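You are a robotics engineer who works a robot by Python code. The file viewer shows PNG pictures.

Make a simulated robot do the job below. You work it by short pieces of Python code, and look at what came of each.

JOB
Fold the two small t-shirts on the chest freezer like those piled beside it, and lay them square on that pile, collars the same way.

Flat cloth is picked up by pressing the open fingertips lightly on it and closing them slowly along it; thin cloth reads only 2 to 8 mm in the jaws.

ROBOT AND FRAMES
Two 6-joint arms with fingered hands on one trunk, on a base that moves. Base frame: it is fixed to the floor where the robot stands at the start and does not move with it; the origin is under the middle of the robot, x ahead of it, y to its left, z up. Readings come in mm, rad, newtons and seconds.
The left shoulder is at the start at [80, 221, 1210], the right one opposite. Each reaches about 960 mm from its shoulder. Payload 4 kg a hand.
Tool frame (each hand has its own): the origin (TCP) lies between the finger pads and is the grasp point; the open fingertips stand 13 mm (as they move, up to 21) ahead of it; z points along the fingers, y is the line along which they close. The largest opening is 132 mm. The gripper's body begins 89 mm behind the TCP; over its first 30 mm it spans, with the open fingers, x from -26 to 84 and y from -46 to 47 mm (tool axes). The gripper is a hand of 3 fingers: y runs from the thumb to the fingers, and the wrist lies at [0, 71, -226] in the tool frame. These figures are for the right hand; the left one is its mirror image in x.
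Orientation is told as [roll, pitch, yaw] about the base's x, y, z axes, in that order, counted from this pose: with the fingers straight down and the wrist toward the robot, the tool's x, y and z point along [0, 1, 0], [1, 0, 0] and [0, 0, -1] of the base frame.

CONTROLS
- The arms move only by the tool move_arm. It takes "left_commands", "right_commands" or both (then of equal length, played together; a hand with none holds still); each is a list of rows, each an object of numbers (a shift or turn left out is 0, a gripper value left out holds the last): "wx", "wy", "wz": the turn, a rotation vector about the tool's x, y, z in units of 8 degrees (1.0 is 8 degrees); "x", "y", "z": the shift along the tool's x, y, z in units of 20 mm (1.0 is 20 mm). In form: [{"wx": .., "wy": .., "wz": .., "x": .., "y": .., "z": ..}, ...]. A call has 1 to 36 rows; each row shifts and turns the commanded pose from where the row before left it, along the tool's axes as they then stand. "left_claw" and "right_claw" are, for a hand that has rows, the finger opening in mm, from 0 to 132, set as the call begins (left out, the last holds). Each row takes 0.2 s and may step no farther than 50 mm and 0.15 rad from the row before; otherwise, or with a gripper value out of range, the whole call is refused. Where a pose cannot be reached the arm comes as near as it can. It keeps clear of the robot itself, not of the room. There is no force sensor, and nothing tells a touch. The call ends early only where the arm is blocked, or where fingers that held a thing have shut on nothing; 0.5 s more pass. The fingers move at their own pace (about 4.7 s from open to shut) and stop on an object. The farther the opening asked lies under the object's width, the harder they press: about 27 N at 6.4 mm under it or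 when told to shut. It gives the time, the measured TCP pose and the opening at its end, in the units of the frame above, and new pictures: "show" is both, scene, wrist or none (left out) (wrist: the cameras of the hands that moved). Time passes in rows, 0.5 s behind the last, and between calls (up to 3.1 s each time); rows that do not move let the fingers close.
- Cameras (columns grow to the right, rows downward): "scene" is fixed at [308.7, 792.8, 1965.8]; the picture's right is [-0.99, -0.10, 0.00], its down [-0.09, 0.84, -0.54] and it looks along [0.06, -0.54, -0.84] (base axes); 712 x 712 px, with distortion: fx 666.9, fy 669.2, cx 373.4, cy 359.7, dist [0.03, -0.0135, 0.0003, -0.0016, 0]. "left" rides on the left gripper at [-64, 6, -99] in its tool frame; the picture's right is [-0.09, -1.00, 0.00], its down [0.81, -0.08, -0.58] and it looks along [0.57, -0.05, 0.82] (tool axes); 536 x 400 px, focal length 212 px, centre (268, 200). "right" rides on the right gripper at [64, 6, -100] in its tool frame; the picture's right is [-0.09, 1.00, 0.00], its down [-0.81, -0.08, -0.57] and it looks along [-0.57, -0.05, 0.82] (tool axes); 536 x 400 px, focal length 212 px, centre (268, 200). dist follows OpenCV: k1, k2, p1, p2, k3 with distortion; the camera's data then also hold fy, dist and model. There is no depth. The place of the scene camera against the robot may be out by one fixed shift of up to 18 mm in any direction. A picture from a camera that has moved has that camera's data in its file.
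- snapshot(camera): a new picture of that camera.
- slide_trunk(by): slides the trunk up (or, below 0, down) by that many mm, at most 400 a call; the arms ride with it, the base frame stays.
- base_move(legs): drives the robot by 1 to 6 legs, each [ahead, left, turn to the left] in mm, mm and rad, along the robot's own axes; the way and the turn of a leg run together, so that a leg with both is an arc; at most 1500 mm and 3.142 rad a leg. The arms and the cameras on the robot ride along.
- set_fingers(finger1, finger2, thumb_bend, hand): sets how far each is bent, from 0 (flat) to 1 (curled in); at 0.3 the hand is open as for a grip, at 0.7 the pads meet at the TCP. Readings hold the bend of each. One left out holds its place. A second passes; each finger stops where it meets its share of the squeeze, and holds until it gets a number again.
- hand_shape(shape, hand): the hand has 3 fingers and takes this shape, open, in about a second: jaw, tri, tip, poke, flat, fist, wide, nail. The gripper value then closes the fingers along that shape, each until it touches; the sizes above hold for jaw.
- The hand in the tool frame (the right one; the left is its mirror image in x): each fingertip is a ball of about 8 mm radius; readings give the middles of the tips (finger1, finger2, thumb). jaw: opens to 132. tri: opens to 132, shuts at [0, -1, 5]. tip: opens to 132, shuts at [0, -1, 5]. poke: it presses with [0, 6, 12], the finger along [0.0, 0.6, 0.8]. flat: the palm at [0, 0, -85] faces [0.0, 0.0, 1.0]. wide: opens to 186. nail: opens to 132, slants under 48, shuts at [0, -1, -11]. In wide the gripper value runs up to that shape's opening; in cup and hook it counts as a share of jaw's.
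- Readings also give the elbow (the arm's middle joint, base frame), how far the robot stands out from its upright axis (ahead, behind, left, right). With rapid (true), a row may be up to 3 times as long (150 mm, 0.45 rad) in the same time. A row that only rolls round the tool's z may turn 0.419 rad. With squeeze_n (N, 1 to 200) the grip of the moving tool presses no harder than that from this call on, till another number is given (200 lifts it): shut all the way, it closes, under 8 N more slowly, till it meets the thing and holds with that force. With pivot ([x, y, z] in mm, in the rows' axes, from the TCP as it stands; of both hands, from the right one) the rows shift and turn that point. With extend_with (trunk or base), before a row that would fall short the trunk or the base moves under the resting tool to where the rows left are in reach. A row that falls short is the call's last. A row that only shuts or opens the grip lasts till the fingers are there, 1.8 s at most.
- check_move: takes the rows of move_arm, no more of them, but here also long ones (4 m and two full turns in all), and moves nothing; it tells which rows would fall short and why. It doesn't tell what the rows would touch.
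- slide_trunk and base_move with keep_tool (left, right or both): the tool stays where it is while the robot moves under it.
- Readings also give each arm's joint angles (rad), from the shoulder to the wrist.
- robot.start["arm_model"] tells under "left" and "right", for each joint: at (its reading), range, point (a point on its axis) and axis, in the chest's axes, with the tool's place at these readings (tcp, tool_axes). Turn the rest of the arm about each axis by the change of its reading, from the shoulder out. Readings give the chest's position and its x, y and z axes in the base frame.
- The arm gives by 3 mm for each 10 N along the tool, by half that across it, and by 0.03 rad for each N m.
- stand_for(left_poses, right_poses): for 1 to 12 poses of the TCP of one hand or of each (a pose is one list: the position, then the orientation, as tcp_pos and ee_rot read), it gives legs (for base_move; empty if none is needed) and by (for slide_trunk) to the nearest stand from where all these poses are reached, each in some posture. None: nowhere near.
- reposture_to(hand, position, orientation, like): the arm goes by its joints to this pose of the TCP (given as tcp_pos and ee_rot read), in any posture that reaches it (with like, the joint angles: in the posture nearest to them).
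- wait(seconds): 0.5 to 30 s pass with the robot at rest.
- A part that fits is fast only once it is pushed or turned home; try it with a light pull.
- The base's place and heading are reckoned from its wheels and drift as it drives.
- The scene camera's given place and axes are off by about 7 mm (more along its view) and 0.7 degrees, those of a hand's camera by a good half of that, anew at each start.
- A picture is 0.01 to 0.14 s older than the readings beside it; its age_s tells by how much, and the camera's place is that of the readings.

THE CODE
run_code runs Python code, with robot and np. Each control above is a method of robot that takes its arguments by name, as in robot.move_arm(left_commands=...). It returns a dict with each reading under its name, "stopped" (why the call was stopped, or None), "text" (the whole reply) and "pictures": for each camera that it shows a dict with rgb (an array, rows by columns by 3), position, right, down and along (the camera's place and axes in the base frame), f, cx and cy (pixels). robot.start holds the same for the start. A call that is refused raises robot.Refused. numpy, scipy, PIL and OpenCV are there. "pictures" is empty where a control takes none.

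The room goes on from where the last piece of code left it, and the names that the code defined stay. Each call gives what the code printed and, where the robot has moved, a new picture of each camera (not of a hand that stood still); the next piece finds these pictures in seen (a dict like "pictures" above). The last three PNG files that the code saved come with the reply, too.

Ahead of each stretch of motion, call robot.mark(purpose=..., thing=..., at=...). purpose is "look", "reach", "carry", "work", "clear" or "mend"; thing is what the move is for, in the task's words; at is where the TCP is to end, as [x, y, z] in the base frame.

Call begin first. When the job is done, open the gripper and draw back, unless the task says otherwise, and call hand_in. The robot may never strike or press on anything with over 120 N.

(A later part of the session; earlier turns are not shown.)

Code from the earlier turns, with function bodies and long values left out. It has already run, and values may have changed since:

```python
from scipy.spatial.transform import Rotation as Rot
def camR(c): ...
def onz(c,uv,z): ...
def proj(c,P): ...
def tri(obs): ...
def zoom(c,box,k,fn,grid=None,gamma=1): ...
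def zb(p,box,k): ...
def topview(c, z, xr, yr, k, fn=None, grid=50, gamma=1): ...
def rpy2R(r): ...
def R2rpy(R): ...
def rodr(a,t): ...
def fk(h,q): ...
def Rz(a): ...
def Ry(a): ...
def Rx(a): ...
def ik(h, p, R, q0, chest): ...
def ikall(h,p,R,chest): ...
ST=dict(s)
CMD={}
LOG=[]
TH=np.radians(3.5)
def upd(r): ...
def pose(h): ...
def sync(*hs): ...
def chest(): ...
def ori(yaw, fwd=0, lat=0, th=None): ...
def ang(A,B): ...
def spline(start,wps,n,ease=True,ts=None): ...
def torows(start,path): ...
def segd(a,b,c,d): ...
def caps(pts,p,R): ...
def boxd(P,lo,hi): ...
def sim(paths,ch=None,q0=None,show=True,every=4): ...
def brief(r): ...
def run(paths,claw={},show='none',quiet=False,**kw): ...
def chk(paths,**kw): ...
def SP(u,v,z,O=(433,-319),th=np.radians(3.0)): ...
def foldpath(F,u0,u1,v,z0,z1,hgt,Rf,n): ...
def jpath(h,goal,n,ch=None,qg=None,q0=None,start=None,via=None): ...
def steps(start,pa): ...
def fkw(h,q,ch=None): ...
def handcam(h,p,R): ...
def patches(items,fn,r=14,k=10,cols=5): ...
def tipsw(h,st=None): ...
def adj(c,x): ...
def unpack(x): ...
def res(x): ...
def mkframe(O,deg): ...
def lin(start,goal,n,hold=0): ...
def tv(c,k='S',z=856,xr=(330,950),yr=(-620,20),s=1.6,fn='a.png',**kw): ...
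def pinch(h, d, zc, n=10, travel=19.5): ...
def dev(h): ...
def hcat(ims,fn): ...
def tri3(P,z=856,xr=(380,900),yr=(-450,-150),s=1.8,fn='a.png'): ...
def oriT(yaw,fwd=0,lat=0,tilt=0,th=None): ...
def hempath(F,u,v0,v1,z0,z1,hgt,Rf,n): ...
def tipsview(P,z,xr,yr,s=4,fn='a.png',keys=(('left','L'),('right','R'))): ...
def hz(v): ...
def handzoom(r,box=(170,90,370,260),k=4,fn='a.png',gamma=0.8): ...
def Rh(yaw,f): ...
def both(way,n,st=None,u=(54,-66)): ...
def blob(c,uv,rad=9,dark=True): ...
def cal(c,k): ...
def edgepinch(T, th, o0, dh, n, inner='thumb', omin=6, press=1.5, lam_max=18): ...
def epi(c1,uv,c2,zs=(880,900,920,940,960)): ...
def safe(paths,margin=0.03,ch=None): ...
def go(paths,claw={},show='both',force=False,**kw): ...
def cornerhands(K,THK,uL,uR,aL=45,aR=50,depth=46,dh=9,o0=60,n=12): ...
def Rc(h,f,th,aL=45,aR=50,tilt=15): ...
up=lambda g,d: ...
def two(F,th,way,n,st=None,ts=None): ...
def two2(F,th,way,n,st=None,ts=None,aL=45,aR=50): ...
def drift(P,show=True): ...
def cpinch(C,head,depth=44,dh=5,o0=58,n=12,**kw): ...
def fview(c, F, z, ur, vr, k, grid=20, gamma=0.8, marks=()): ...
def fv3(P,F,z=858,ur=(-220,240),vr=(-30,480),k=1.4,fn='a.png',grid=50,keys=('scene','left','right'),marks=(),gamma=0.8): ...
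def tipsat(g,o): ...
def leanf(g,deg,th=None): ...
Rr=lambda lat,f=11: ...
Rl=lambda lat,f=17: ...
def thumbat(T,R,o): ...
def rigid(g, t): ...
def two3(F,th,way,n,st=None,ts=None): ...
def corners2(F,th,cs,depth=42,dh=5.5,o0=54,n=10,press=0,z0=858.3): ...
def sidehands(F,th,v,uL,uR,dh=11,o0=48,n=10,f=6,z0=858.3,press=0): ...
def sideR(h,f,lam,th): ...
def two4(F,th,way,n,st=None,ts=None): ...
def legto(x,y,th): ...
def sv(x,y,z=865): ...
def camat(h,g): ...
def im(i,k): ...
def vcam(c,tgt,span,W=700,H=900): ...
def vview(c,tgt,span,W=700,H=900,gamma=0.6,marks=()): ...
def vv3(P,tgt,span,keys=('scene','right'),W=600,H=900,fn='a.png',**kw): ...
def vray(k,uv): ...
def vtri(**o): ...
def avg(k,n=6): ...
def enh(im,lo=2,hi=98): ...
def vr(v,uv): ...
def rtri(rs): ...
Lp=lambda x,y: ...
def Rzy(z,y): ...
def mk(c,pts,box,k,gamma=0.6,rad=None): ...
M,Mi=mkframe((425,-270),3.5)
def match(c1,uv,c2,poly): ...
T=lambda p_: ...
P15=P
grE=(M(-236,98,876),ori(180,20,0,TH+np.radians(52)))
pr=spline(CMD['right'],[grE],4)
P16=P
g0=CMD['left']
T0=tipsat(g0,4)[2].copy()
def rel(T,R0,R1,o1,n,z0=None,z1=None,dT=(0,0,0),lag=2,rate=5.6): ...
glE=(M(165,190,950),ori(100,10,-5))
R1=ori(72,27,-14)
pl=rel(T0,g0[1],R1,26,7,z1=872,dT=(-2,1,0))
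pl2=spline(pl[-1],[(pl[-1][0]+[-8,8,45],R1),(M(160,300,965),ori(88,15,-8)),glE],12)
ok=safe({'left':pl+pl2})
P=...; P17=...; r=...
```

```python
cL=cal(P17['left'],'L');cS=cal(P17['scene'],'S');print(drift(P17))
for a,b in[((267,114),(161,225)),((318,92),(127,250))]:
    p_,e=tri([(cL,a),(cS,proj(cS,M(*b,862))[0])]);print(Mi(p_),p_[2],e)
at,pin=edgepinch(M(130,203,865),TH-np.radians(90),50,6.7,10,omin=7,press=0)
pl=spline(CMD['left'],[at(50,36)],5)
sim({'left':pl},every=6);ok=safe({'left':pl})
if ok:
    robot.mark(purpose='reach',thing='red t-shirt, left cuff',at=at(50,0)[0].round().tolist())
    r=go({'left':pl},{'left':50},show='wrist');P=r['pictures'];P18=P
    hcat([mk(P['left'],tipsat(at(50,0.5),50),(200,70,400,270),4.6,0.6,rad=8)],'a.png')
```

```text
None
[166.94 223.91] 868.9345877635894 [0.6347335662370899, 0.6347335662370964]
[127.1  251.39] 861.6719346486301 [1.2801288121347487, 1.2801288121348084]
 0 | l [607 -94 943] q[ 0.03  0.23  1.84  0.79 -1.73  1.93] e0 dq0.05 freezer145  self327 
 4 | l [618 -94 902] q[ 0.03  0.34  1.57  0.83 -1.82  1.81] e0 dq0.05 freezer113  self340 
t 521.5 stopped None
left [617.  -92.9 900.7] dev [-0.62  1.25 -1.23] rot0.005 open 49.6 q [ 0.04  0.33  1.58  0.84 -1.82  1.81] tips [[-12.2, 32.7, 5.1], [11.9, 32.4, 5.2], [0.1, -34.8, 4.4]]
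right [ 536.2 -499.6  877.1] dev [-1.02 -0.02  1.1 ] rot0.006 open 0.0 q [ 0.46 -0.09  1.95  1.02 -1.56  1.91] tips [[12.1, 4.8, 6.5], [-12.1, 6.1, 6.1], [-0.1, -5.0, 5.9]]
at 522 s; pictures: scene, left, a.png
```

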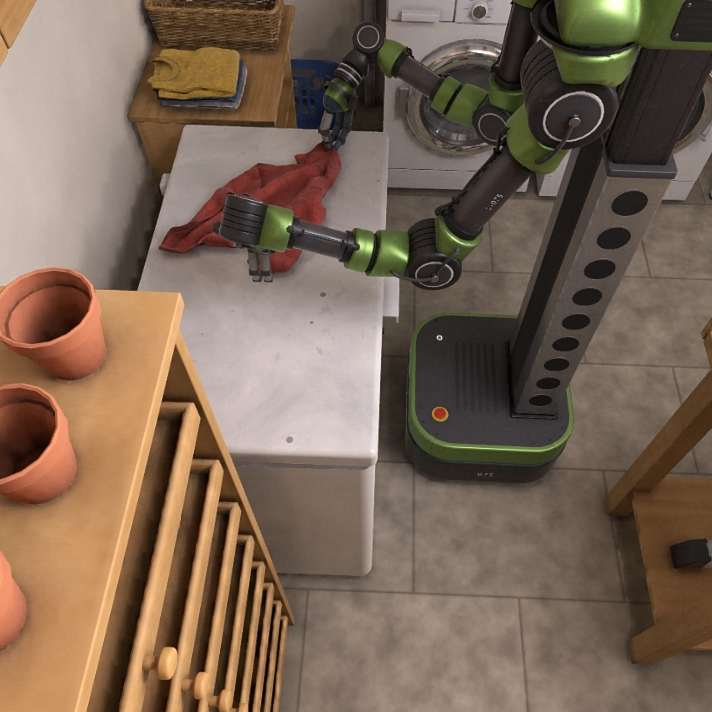

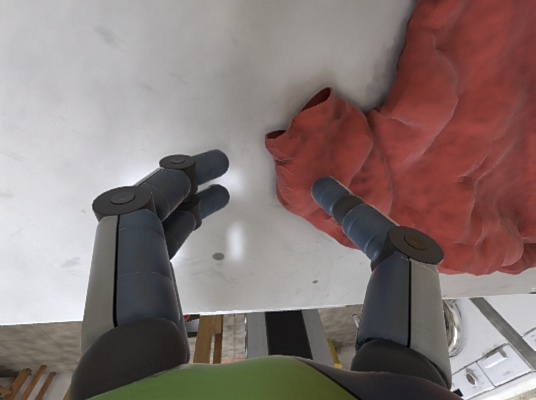

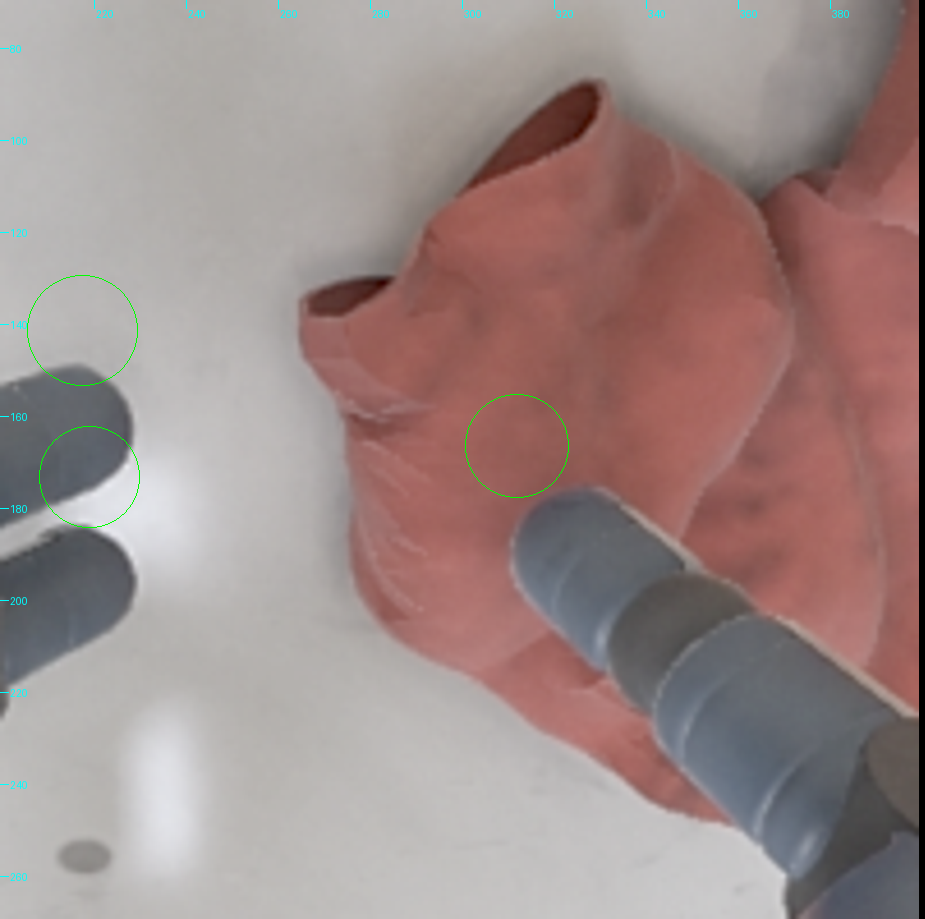

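```python
at,pin=edgepinch(M(128,208,864),TH-np.radians(95),50,5.7,10,omin=7,press=0)
r=go({'left':spline(CMD['left'],[at(50,0.5)],4)},show='none')
r=go({'left':pin},{'left':0},show='wrist');Pa=r['pictures']
hcat([mk(Pa['left'],[],(190,70,390,270),4,0.6)],'a.png')
```

```text
t 522.9 stopped None
left [624.9 -94.6 866.5] dev [-0.78  1.21  0.57] rot0.004 open 50.0 q [ 0.02  0.36  1.44  0.81 -1.8   1.67] tips [[-11.9, 32.3, 4.9], [11.9, 32.4, 5.2], [0.1, -34.8, 4.4]]
right [ 535.5 -499.7  877.3] dev [-1.72 -0.12  1.3 ] rot0.004 open 0.0 q [ 0.46 -0.09  1.95  1.02 -1.55  1.91] tips [[12.1, 4.8, 6.5], [-12.1, 6.1, 6.1], [-0.1, -5.0, 5.9]]
t 525.5 stopped None
left [ 625.7 -115.4  866.4] dev [0.57 1.47 1.07] rot0.004 open 0.0 q [ 0.04  0.36  1.4   0.96 -1.77  1.65] tips [[-11.9, 7.7, 5.8], [12.2, 8.7, 6.2], [0.6, -7.3, 4.2]]
right [ 536.  -499.8  877.2] dev [-1.22 -0.22  1.2 ] rot0.006 open 0.0 q [ 0.46 -0.09  1.95  1.01 -1.56  1.91] tips [[12.1, 4.8, 6.5], [-12.1, 6.1, 6.1], [-0.1, -5.0, 5.9]]
at 526 s; pictures: scene, left, a.png
```

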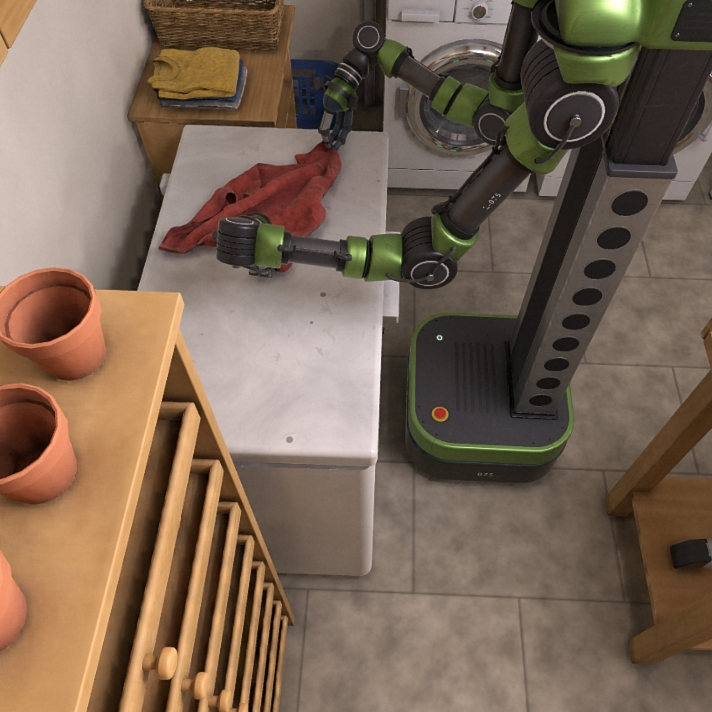

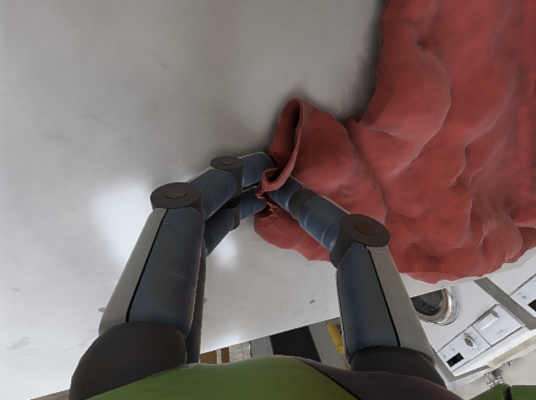

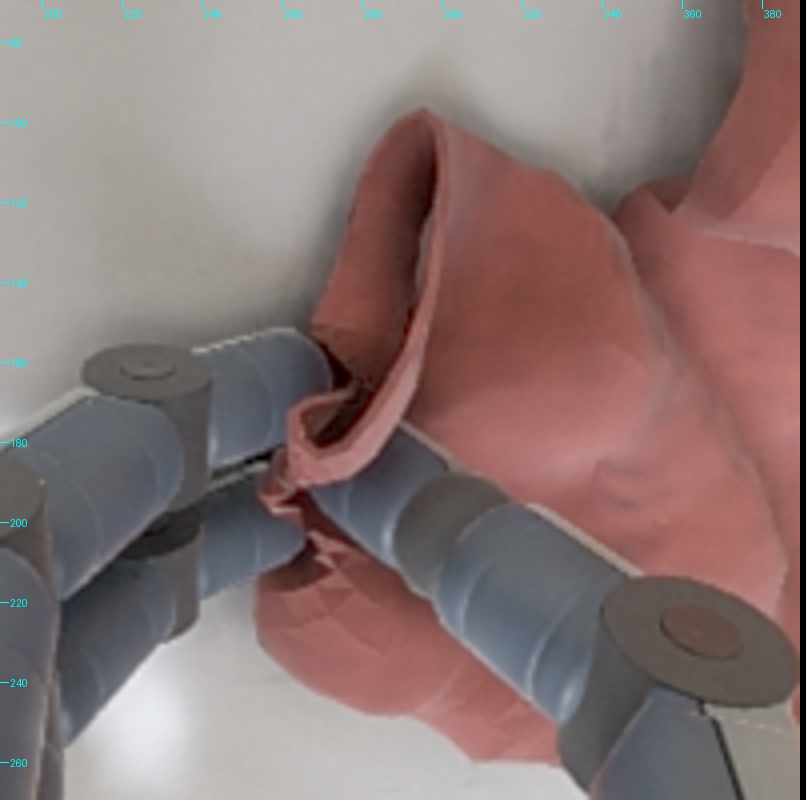

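```python
glE=(M(212,100,880),ori(180,20,0,TH-np.radians(62)))
pl=spline(CMD['left'],[(M(165,180,892),ori(180,18,0,TH-np.radians(82))),glE],11)
sim({'left':pl},every=5);ok=safe({'left':pl});print(np.linalg.norm(glE[0]-CMD['right'][0]))
if ok:
    robot.mark(purpose='work',thing='red t-shirt, draw the left sleeve out',at=glE[0].round().tolist())
    r=go({'left':pl});P=r['pictures'];P['right']=robot.snapshot(camera='right')['pictures']['right'];P19=P
    fv3(P,M,z=862,ur=(-280,260),vr=(-20,480),k=1.2,gamma=0.6,fn='a.png')
```

```text
0 | l [ 622 -114  871] q[ 0.05  0.34  1.42  0.97 -1.76  1.67] e0 dq0.02 freezer79  self342 
 5 | l [578 -84 892] q[ 0.16  0.14  1.73  1.02 -1.66  1.87] e0 dq0.07 freezer98  self330 
10 | l [512 -52 880] q[ 0.29 -0.1   1.96  1.01 -1.54  1.93] e0 dq0.03 freezer85  self307 
448.02232087252077
t 528.3 stopped None
left [511.6 -51.3 879. ] dev [-0.27  0.99 -1.  ] rot0.004 open 0.0 q [ 0.29 -0.11  1.97  1.01 -1.54  1.93] tips [[-11.9, 5.5, 6.2], [12.0, 4.9, 4.3], [0.0, -6.3, 3.6]]
right [ 536.2 -499.3  877.2] dev [-1.02  0.28  1.2 ] rot0.004 open 0.0 q [ 0.46 -0.09  1.95  1.02 -1.55  1.91] tips [[12.1, 4.8, 6.5], [-12.1, 6.1, 6.1], [-0.1, -5.0, 5.9]]
at 528 s; pictures: scene, left, a.png
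```

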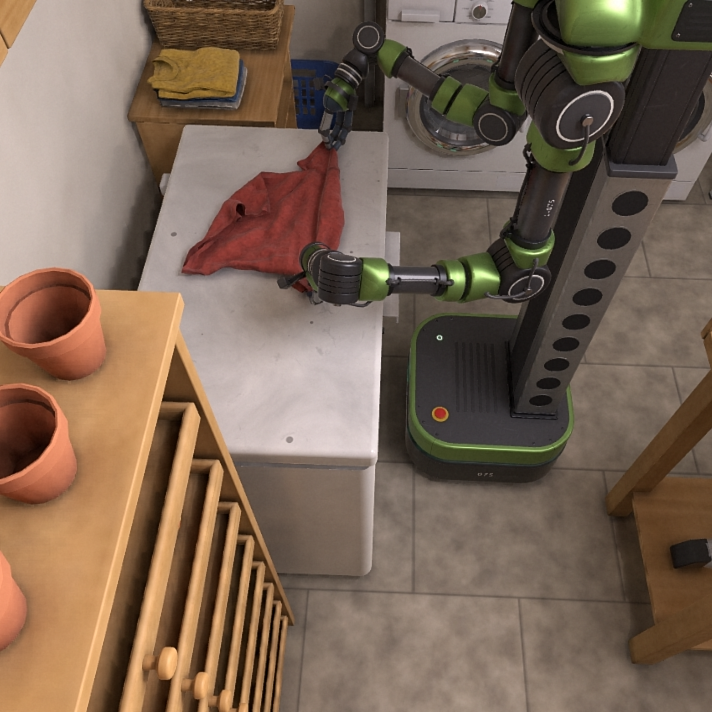

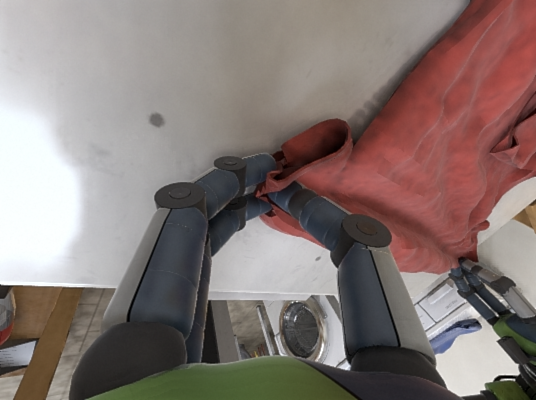

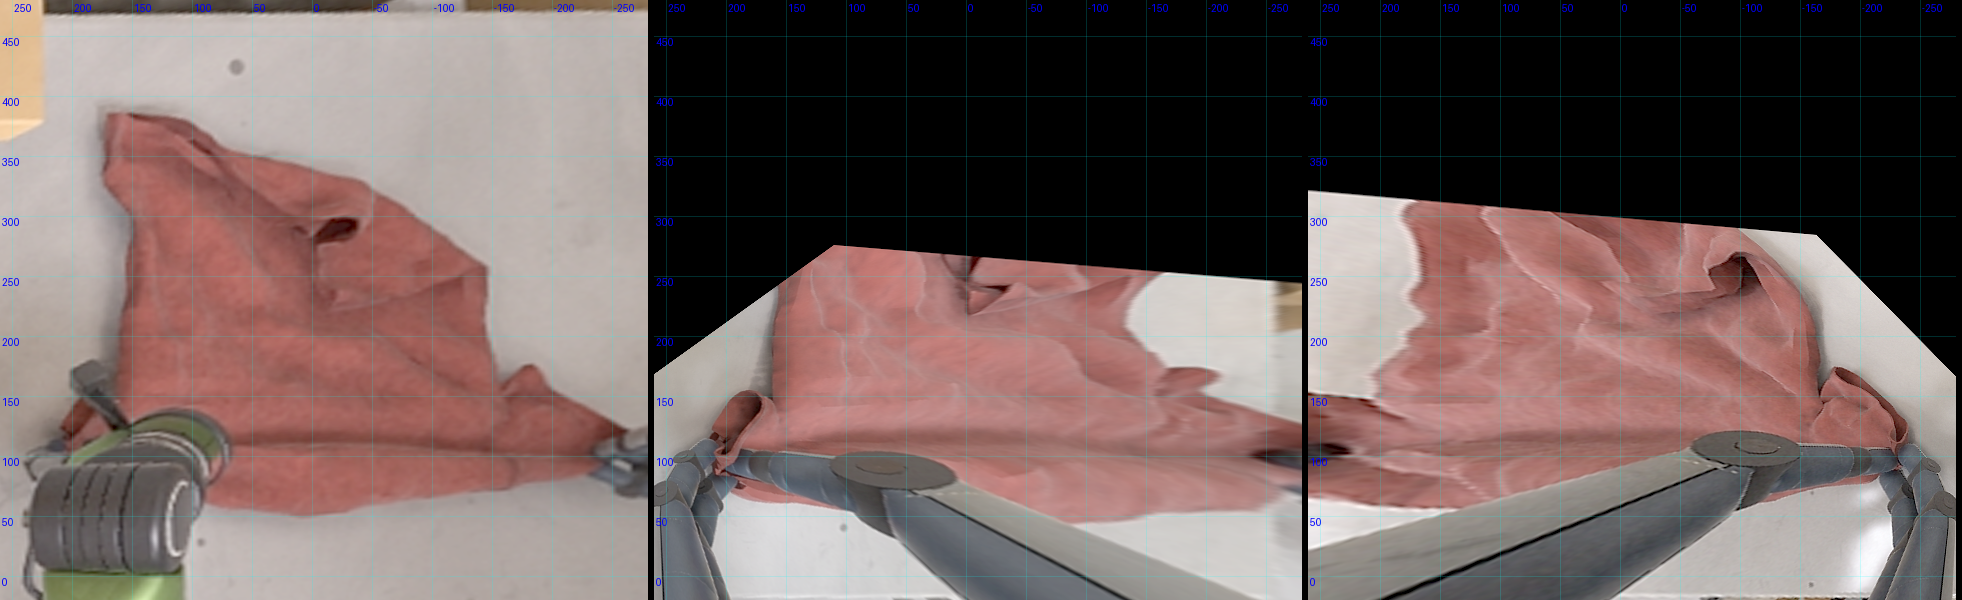

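```python
PA={k:avg(k,4) for k in('scene','left','right')}
hcat([mk(PA['left'],[],(330,130,536,300),4.4,0.6),mk(PA['right'],[],(0,130,206,300),4.4,0.5)],'a.png')
hcat([mk(PA['scene'],[],(170,130,370,310),5.5,0.6)],'b.png')
hcat([mk(P15['right'],[],(0,130,240,280),3.8,0.5),mk(P16['right'],[],(0,150,240,300),3.8,0.5)],'c.png')
```

```text
at 529 s; pictures: a.png, b.png, c.png
```

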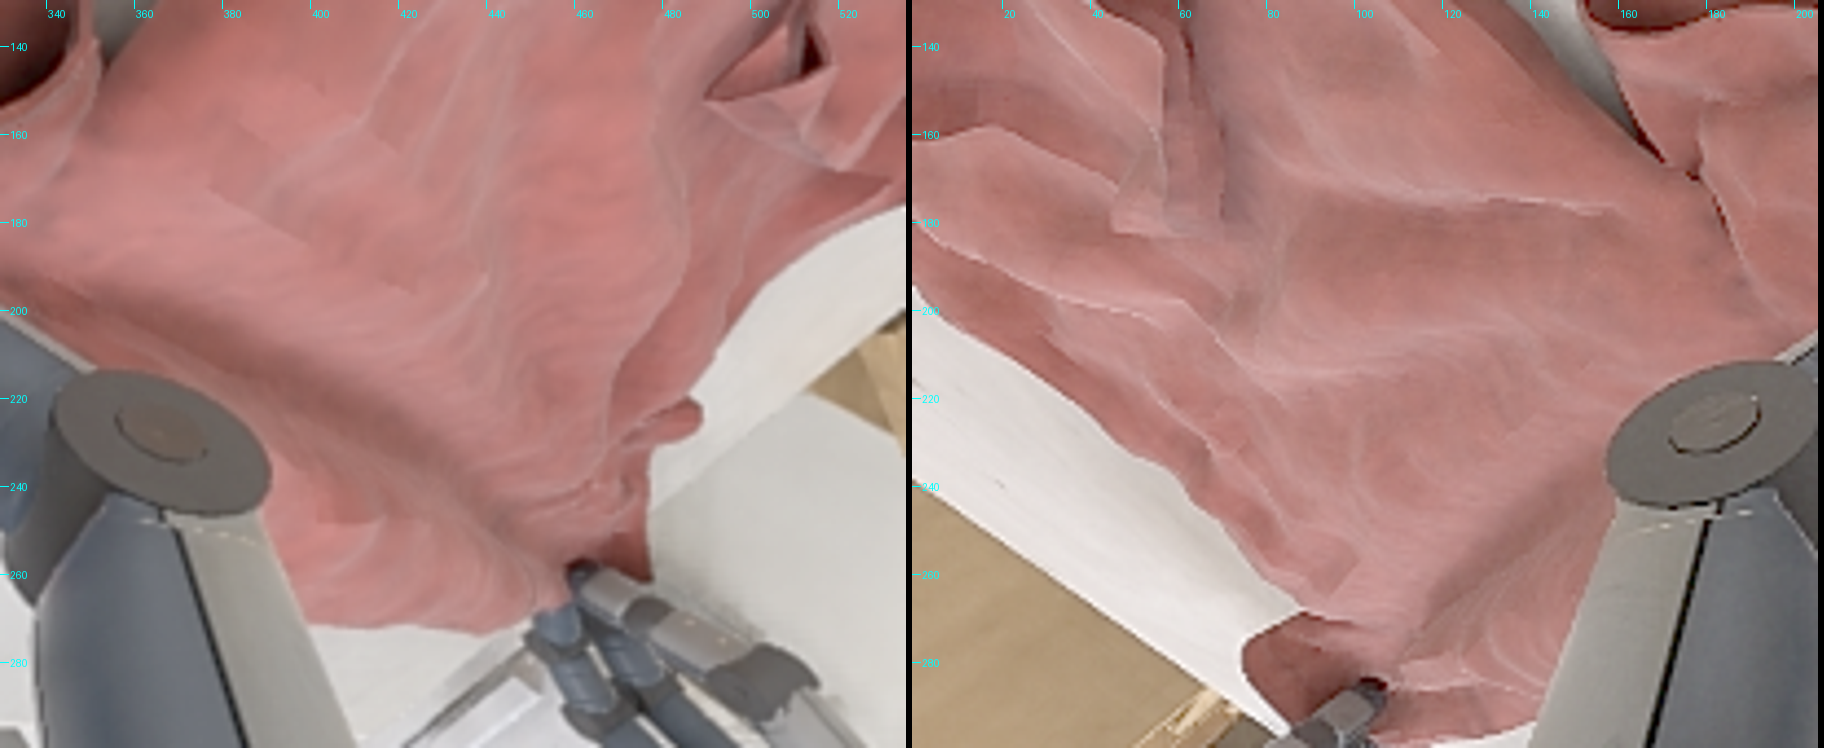

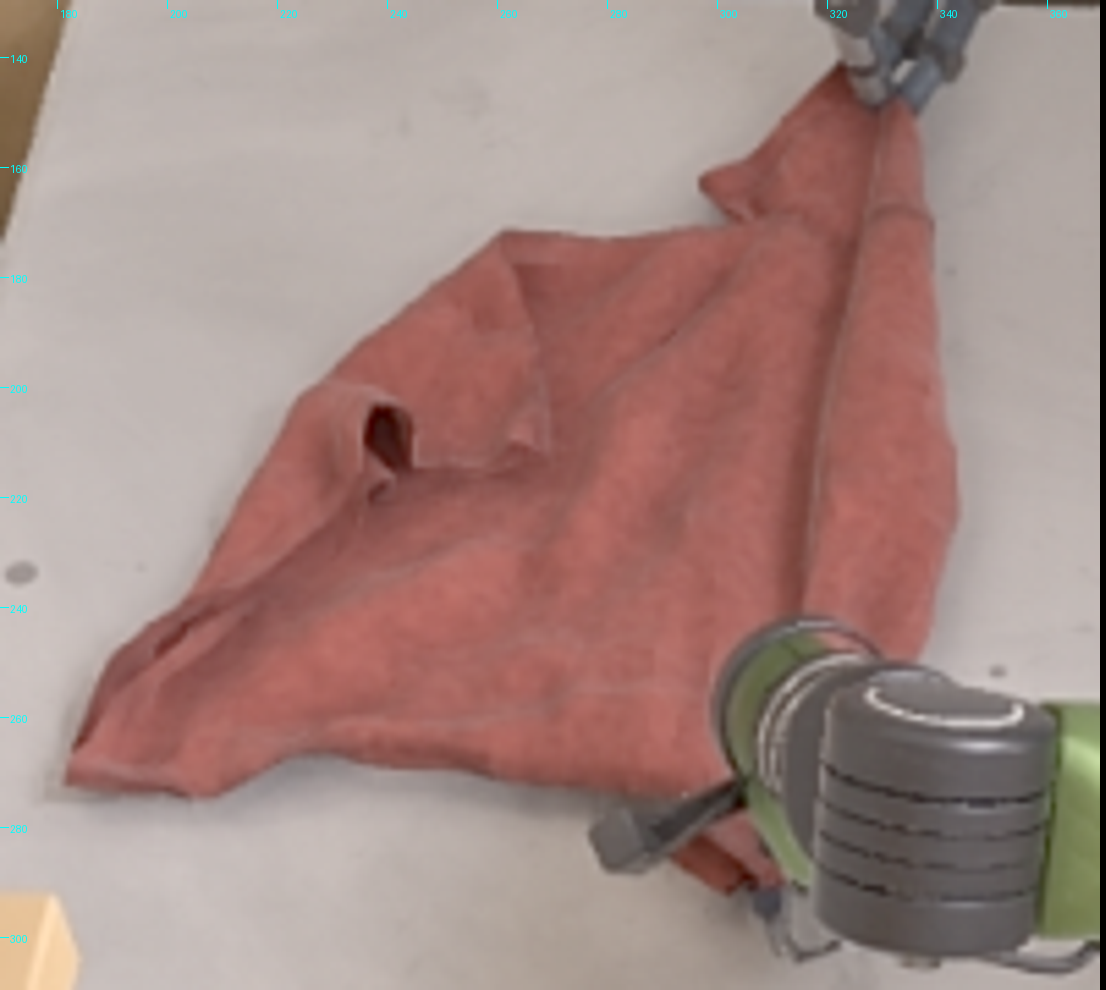

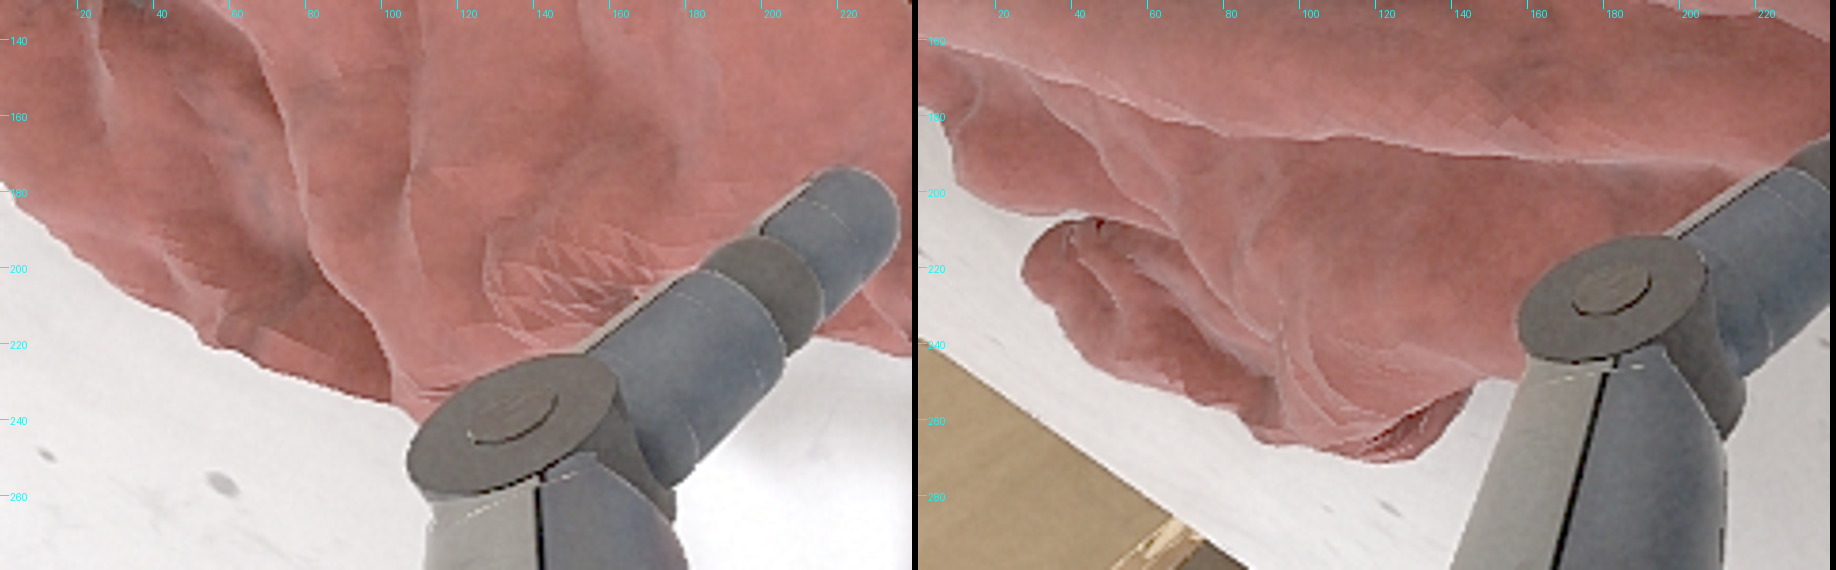

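```python
def cuffs(way,n,st=None,ts=None):
    # (u0,w,v,z,f,lam,a)
    return {h:spline((st or CMD)[h],[(M(u0+s_*w,v,z),leanf((np.zeros(3),ori(180,lam,0,TH-s_*np.radians(a))),f,TH)[1]) for u0,w,v,z,f,lam,a in way],n,ts=ts) for h,s_ in(('left',1),('right',-1))}
way=[(-16,224,55,912,6,22,66),(-22,224,-25,905,12,22,72),(-24,224,-48,872,14,20,74)]
pa=cuffs(way,12)
q=sim(pa,every=3);print(safe(pa))
print(tipsat(pa['left'][-1],0).round(),tipsat(pa['right'][-1],0).round())
fv3(P19,M,z=850,ur=(-320,300),vr=(-120,120),k=2,gamma=0.7,fn='a.png',keys=('scene',),grid=20)
hcat([fview(cal(P15['right'],'R'),M,850,(-320,300),(-120,120),2,20,0.7)],'b.png')
```

```text
0 | l [505 -53 887] q[ 0.3  -0.12  2.    1.03 -1.55  1.92] e0 dq0.03 freezer92 | r [ 534 -500  883] q[ 0.47 -0.09  1.95  1.03 -1.58  1.89] e0 dq0.03 freezer88  self306 
 3 | l [471 -59 912] q[ 0.36 -0.22  2.14  1.11 -1.61  1.83] e0 dq0.04 freezer114 | r [ 510 -504  908] q[ 0.54 -0.1   2.02  1.14 -1.75  1.8 ] e0 dq0.06 freezer111  self292 
 6 | l [414 -66 909] q[ 0.45 -0.39  2.24  1.16 -1.69  1.65] e0 dq0.07 freezer109 | r [ 454 -512  910] q[ 0.67 -0.2   2.1   1.22 -1.92  1.62] e0 dq0.07 freezer111  self242 
 8 | l [384 -70 903] q[ 0.51 -0.47  2.27  1.18 -1.74  1.53] e0 dq0.06 freezer103 | r [ 415 -517  905] q[ 0.77 -0.29  2.15  1.23 -2.01  1.49] e5 dq0.07 freezer104  self197 !!
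 9 | l [375 -72 893] q[ 0.52 -0.5   2.27  1.16 -1.74  1.47] e0 dq0.06 freezer94 | r [ 404 -519  896] q[ 0.79 -0.33  2.16  1.2  -2.01  1.42] e8 dq0.06 freezer97  self181 !!
10 | l [369 -73 882] q[ 0.53 -0.52  2.25  1.15 -1.73  1.41] e0 dq0.06 freezer84 | r [ 397 -520  883] q[ 0.81 -0.35  2.14  1.17 -2.01  1.35] e9 dq0.07 freezer85  self170 !!
11 | l [365 -73 872] q[ 0.53 -0.54  2.23  1.14 -1.73  1.37] e0 dq0.04 freezer76 | r [ 392 -520  872] q[ 0.82 -0.36  2.12  1.15 -2.01  1.3 ] e9 dq0.05 freezer76  self163 !!
right row 7 e0.0 [ 0.73 -0.25  2.13  1.24 -1.98  1.55]
False
[[354. -72. 862.]
 [376. -64. 867.]
 [368. -82. 872.]] [[ 404. -529.  867.]
 [ 381. -523.  862.]
 [ 394. -511.  872.]]
at 529 s; pictures: a.png, b.png
```

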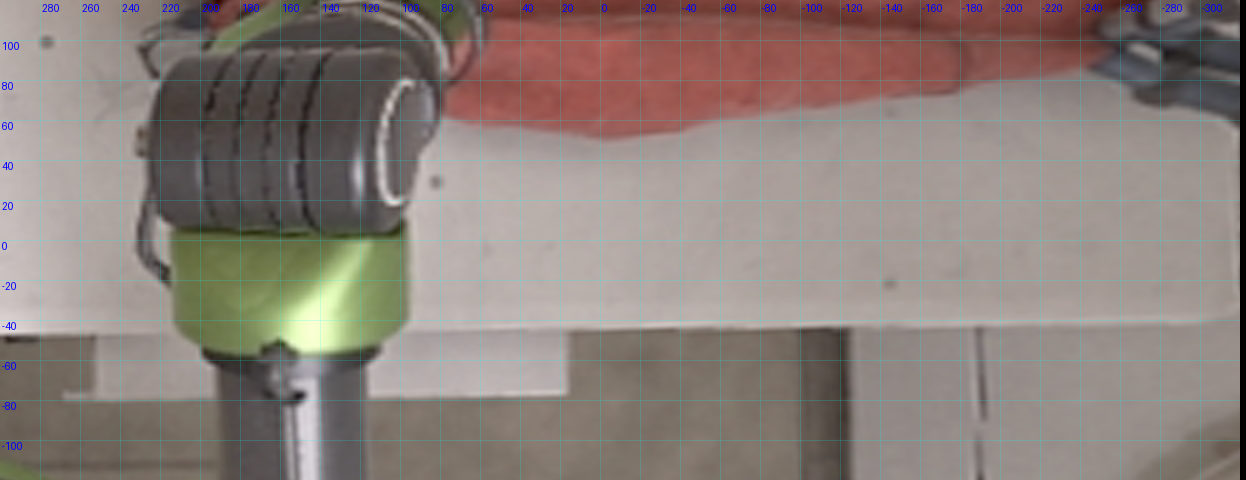

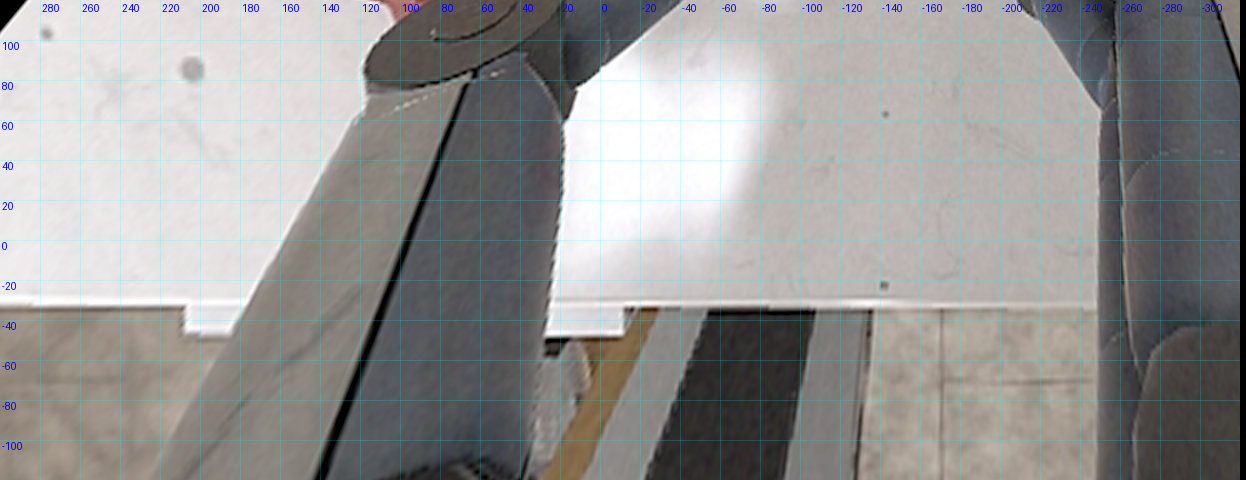

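```python
way=[(-16,224,55,905,10,22,62),(-24,224,-20,900,20,22,64),(-26,224,-44,878,22,20,66)]
pa=cuffs(way,12)
q=sim(pa,every=4);ok=safe(pa);print(tipsat(pa['left'][-1],0).round(),tipsat(pa['right'][-1],0).round())
if ok:
    robot.mark(purpose='work',thing='red t-shirt, unroll its collar over the edge of the lid',at=pa['left'][-1][0].round().tolist())
    r=go(pa);P=r['pictures'];P20=P
    hcat([mk(P['left'],[],(300,130,536,330),3.8,0.6),mk(P['right'],[],(0,130,236,330),3.8,0.5)],'a.png')
    hcat([mk(P['scene'],[],(240,130,440,310),5,0.6)],'b.png')
```

```text
0 | l [506 -53 885] q[ 0.3  -0.13  2.    1.03 -1.54  1.91] e0 dq0.03 freezer90 | r [ 534 -500  881] q[ 0.47 -0.1   1.95  1.03 -1.57  1.89] e0 dq0.03 freezer86  self304 
 4 | l [461 -60 905] q[ 0.39 -0.33  2.17  1.14 -1.51  1.71] e0 dq0.07 freezer103 | r [ 498 -506  905] q[ 0.59 -0.17  2.05  1.19 -1.72  1.69] e0 dq0.07 freezer104  self263 
 8 | l [393 -72 900] q[ 0.55 -0.57  2.26  1.25 -1.56  1.37] e0 dq0.09 freezer93 | r [ 424 -518  901] q[ 0.86 -0.36  2.14  1.3  -1.9   1.36] e0 dq0.08 freezer94  self157 
11 | l [369 -75 878] q[ 0.6  -0.64  2.24  1.23 -1.59  1.22] e0 dq0.04 freezer79 | r [ 396 -522  878] q[ 0.95 -0.42  2.11  1.25 -1.98  1.2 ] e0 dq0.05 freezer79  self121 
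right row 11 e0.0 [ 0.95 -0.42  2.11  1.25 -1.98  1.2 ]
[[359. -75. 866.]
 [379. -64. 874.]
 [373. -83. 879.]] [[ 408. -532.  874.]
 [ 387. -523.  866.]
 [ 400. -513.  879.]]
at 529 s; pictures: none, as the robot has not moved
```

```python
way=[(-16,224,55,905,10,22,60),(-24,224,-20,898,20,22,60),(-26,224,-43,878,22,20,60)]
pa=cuffs(way,12)
q=sim(pa,every=40);ok=safe(pa)
if ok:
    robot.mark(purpose='work',thing='red t-shirt, unroll its collar over the edge of the lid',at=pa['left'][-1][0].round().tolist())
    r=go(pa);P=r['pictures'];P20=P
    hcat([mk(P['left'],[],(300,130,536,330),3.8,0.6),mk(P['right'],[],(0,130,236,330),3.8,0.5)],'a.png')
    hcat([mk(P['scene'],[],(240,130,440,310),5,0.6)],'b.png')
```

```text
0 | l [506 -53 885] q[ 0.3  -0.13  2.    1.02 -1.53  1.91] e0 dq0.03 freezer90 | r [ 533 -500  882] q[ 0.47 -0.1   1.96  1.04 -1.56  1.89] e0 dq0.03 freezer86  self303 
11 | l [370 -75 878] q[ 0.6  -0.68  2.24  1.26 -1.5   1.24] e0 dq0.04 freezer79 | r [ 397 -522  878] q[ 0.98 -0.45  2.12  1.28 -1.91  1.22] e0 dq0.04 freezer79  self105 
t 530.5 stopped None
left [444.8 -61.3 903.3] dev [74.81 13.69 25.3 ] rot0.148 open 0.0 q [ 0.42 -0.41  2.21  1.17 -1.46  1.66] tips [[-11.9, 5.5, 6.2], [12.0, 4.9, 4.3], [0.0, -6.3, 3.6]]
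right [ 459.2 -510.7  904.8] dev [61.86 11.46 26.8 ] rot0.112 open 0.0 q [ 0.72 -0.3   2.13  1.26 -1.76  1.54] tips [[12.1, 4.8, 6.5], [-12.1, 6.1, 6.1], [-0.1, -5.0, 5.9]]
!!! OFF left time: 530.5
left_tcp_pos: [444.8, -61.3, 903.3]
left_ee_rot: [-0.216, 0.492, 2.067]
left_opening: 0.0
left_shape: jaw
left_bend: [0.71, 0.71, 0.7]
left_fingertips: [[-11.9, 5.5, 6.2], [12.0, 4.9, 4.3], [0.0, -6.3, 3.6]]
left_joint angles: [0.417, -0.407, 0.0, 2.21, 1.168, -1.464, 1.656]
left_elbow: [17.0, -91.0, 1023.0]
left hand out of reach, approached as far as the arm can: row 7 (row 7: the ar
!!! OFF right time: 530.5
left_tcp_pos: [444.8, -61.3, 903.3]
left_ee_rot: [-0.216, 0.492, 2.067]
left_opening: 0.0
left_shape: jaw
left_bend: [0.71, 0.71, 0.7]
left_fingertips: [[-11.9, 5.5, 6.2], [12.0, 4.9, 4.3], [0.0, -6.3, 3.6]]
left_joint angles: [0.417, -0.407, 0.0, 2.21, 1.168, -1.464, 1.656]
left_elbow: [17.0, -91.0, 1023.0]
left hand out of reach, approached as far as the arm can: row 7 (row 7: the ar
at 531 s; pictures: scene, right, left, a.png, b.png
```

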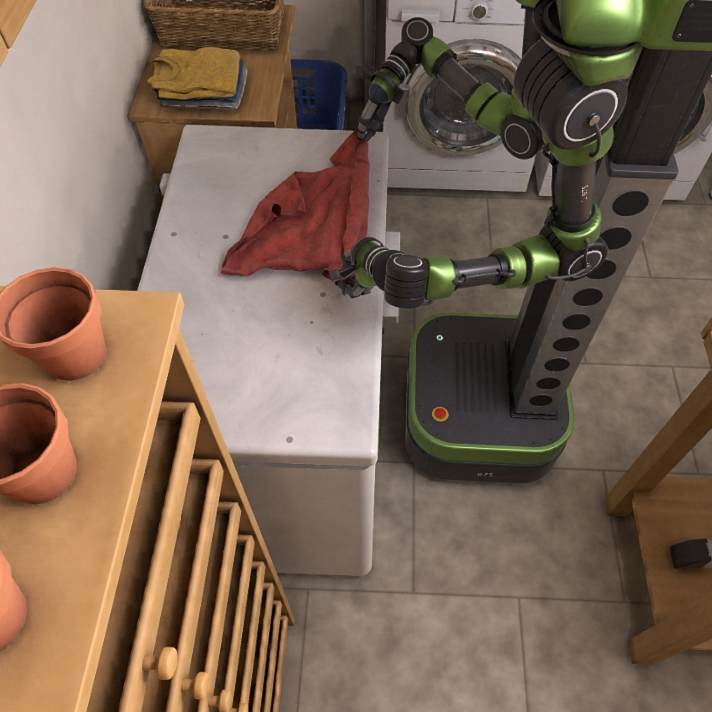

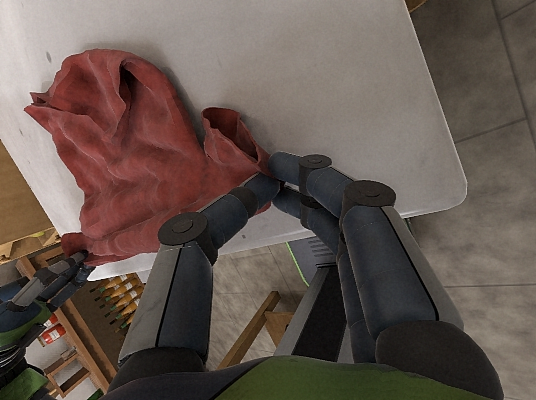

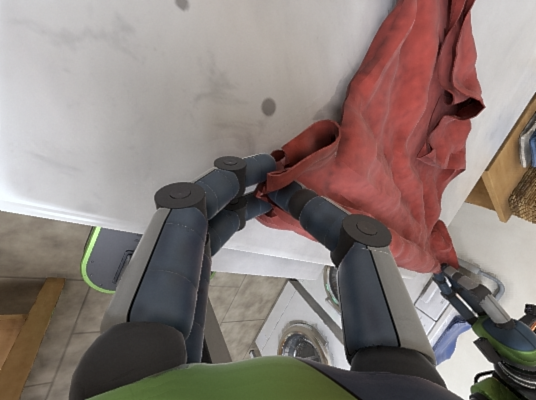

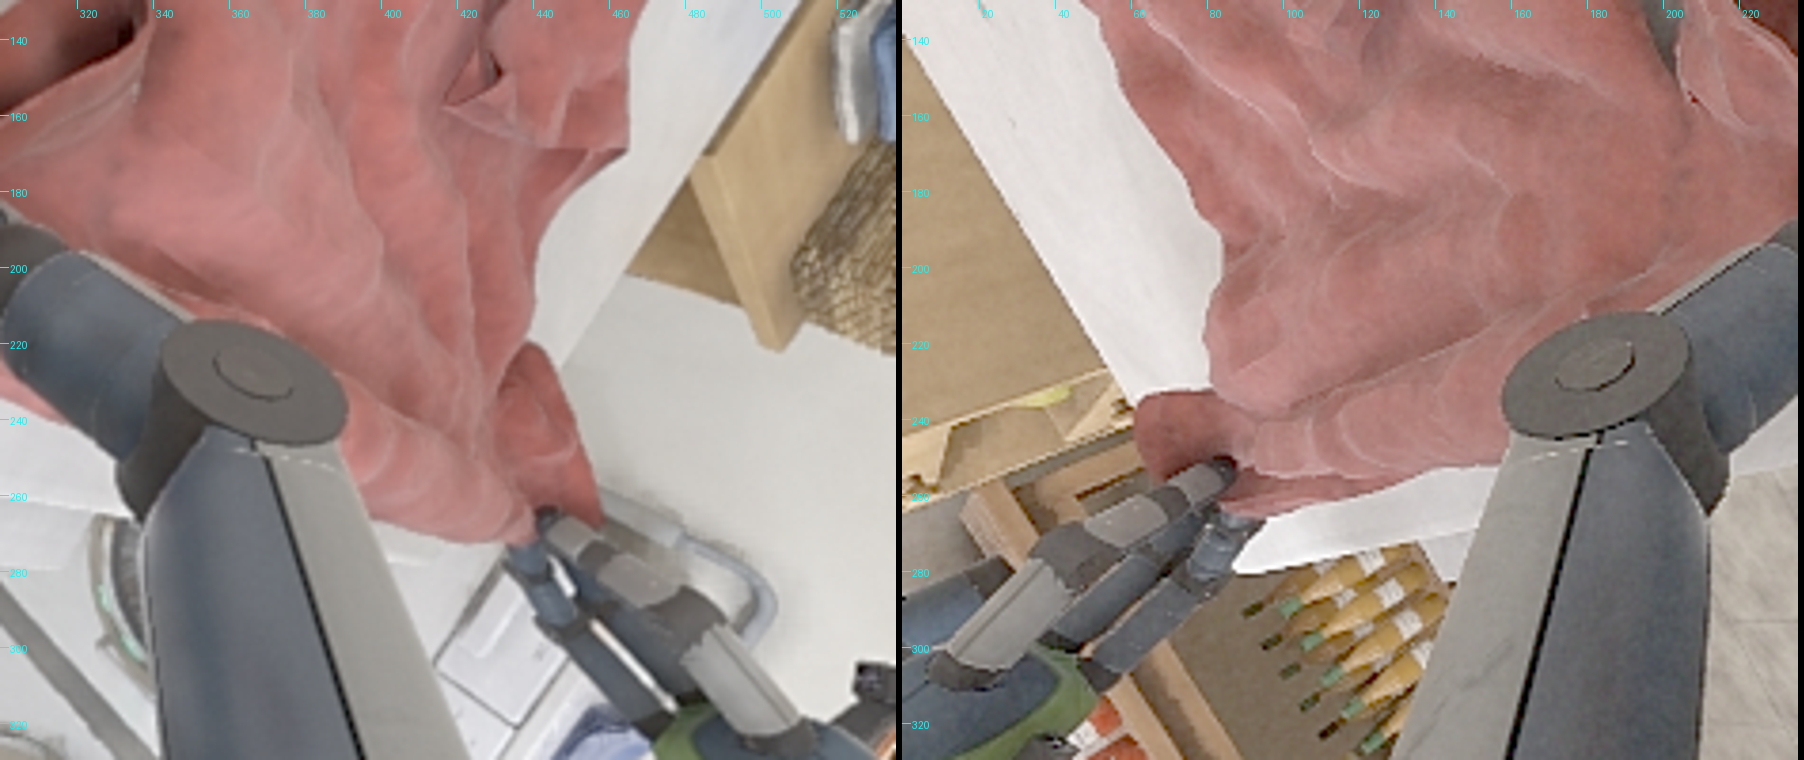

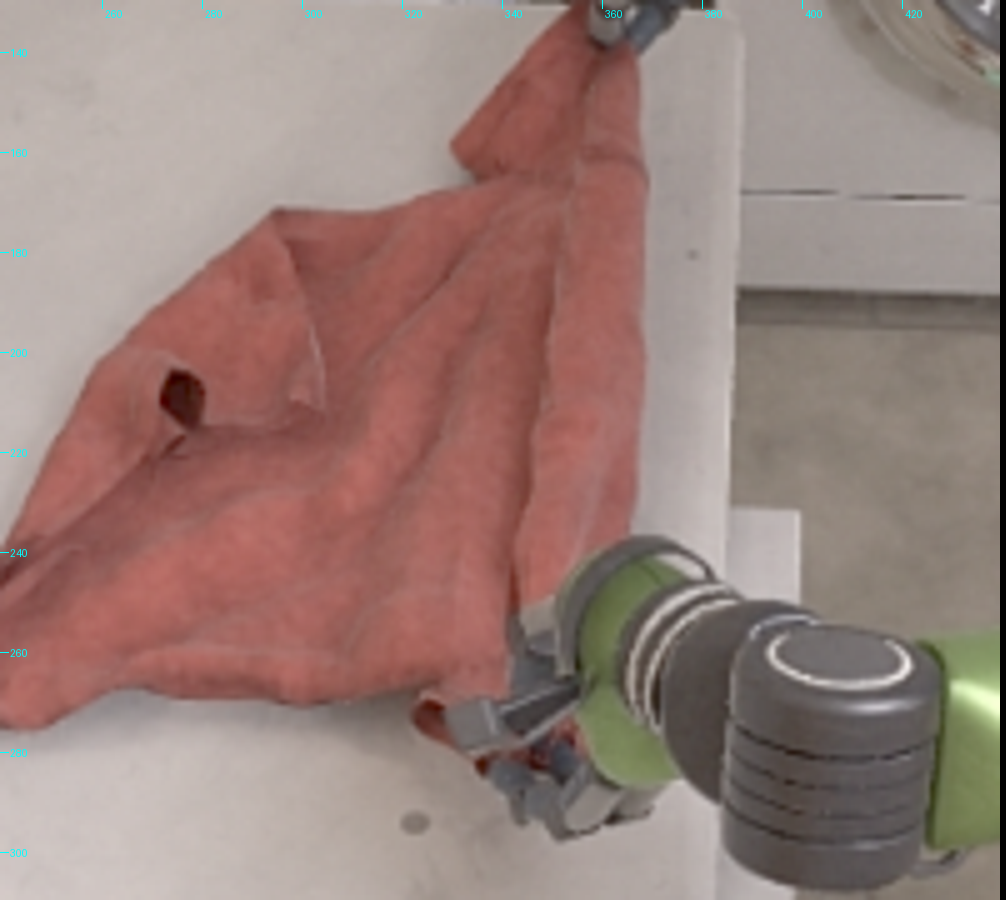

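```python
t=LOG[-1]['text'];i=t.find('left hand out');print(t[i:i+500]);print(t[-900:])
print(Mi(CMD['left'][0]),Mi(CMD['right'][0]),ST['robot x, y, heading'])
```

```text
left hand out of reach, approached as far as the arm can: row 7 (row 7: the arm would meet the robot's body; short by 19.0 mm and 0.035 rad)
right_tcp_pos: [459.2, -510.7, 904.8]
right_ee_rot: [0.255, 0.503, -1.925]
right_opening: 0.0
right_shape: jaw
right_bend: [0.71, 0.71, 0.7]
right_fingertips: [[12.1, 4.8, 6.5], [-12.1, 6.1, 6.1], [-0.1, -5.0, 5.9]]
right_joint angles: [0.724, -0.3, 0.0, 2.126, 1.258, -1.761, 1.538]
right_elbow: [82.0, -435.0, 1013.0]
left joints allow a turn about the tool
168, -1.464, 1.656]
left_elbow: [17.0, -91.0, 1023.0]
left hand out of reach, approached as far as the arm can: row 7 (row 7: the arm would meet the robot's body; short by 19.0 mm and 0.035 rad)
right_tcp_pos: [459.2, -510.7, 904.8]
right_ee_rot: [0.255, 0.503, -1.925]
right_opening: 0.0
right_shape: jaw
right_bend: [0.71, 0.71, 0.7]
right_fingertips: [[12.1, 4.8, 6.5], [-12.1, 6.1, 6.1], [-0.1, -5.0, 5.9]]
right_joint angles: [0.724, -0.3, 0.0, 2.126, 1.258, -1.761, 1.538]
right_elbow: [82.0, -435.0, 1013.0]
left joints allow a turn about the tool's z of: [0.873, 0.0]
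right joints allow a turn about the tool's z of: [0.524, -0.349]
trunk travel left (down, up): [-635.0, 205.0]
robot x, y, heading: [49.7, -268.7, 0.048]
stands out: [430.0, 290.0, 380.0, 460.0]
chest position: [50.2, -264.7, 1382.2]
chest axes: [[0.9988, 0.0486, -0.0007], [-0.0486, 0.9988, -0.0001], [0.0007, 0.0002, 1.0]]
[207.1  32.5] [-242.34   19.44] [49.7, -268.7, 0.048]
at 531 s; pictures: none, as the robot has not moved
```

```python
pa=cuffs([(-18,224,36,880,12,22,60)],4)
chk(pa)
r=go(pa,show='none')
def bmove(leg):
    old=np.array(ST['robot x, y, heading'],float);r=upd(robot.base_move(legs=[leg]));new=np.array(ST['robot x, y, heading'],float)
    Rr=Rz(new[2]-old[2])
    for h in('left','right'):
        p_,R_=CMD[h];CMD[h]=(Rr@(p_-[old[0],old[1],0])+[new[0],new[1],0],Rr@R_)
    print(r['stopped'],new,dev('left'),dev('right'));return r
r=bmove([-78,0,0])
P={k:robot.snapshot(camera=k)['pictures'][k] for k in('scene','left','right')};P20=P
print(Mi(CMD['left'][0]),Mi(CMD['right'][0]))
hcat([mk(P['left'],[],(300,130,536,330),3.8,0.6),mk(P['right'],[],(0,130,236,330),3.8,0.5)],'a.png')
hcat([mk(P['scene'],[],(240,130,440,310),5,0.6)],'b.png')
```

```text
every row is in reach
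left fingertips at the last pose, as now bent (base frame): [[459.0, -53.0, 874.0], [439.0, -67.0, 871.0], [453.0, -68.0, 879.0]]
right fingertips at the last pose, as now bent (base frame): [[487.0, -518.0, 874.0], [465.0, -508.0, 869.0], [479.0, -504.0, 877.0]]
t 531.8 stopped None
left [448.9 -62.7 879.9] dev [ 0.54 -0.51 -0.1 ] rot0.002 open 0.0 q [ 0.4  -0.4   2.14  1.16 -1.43  1.62] tips [[-11.9, 5.5, 6.2], [12.0, 4.9, 4.3], [0.0, -6.3, 3.6]]
right [ 475.2 -510.3  879.8] dev [-0.51 -0.95 -0.2 ] rot0.006 open 0.0 q [ 0.67 -0.26  2.04  1.21 -1.72  1.55] tips [[12.1, 4.8, 6.5], [-12.1, 6.1, 6.1], [-0.1, -5.0, 5.9]]
None [ -29.9  -271.2     0.05] [ 3.67 -3.21 -0.5 ] [ 0.93 -3.66 -0.7 ]
[210.   -44.33] [-237.99  -42.54]
at 534 s; pictures: scene, right, left, a.png, b.png
```

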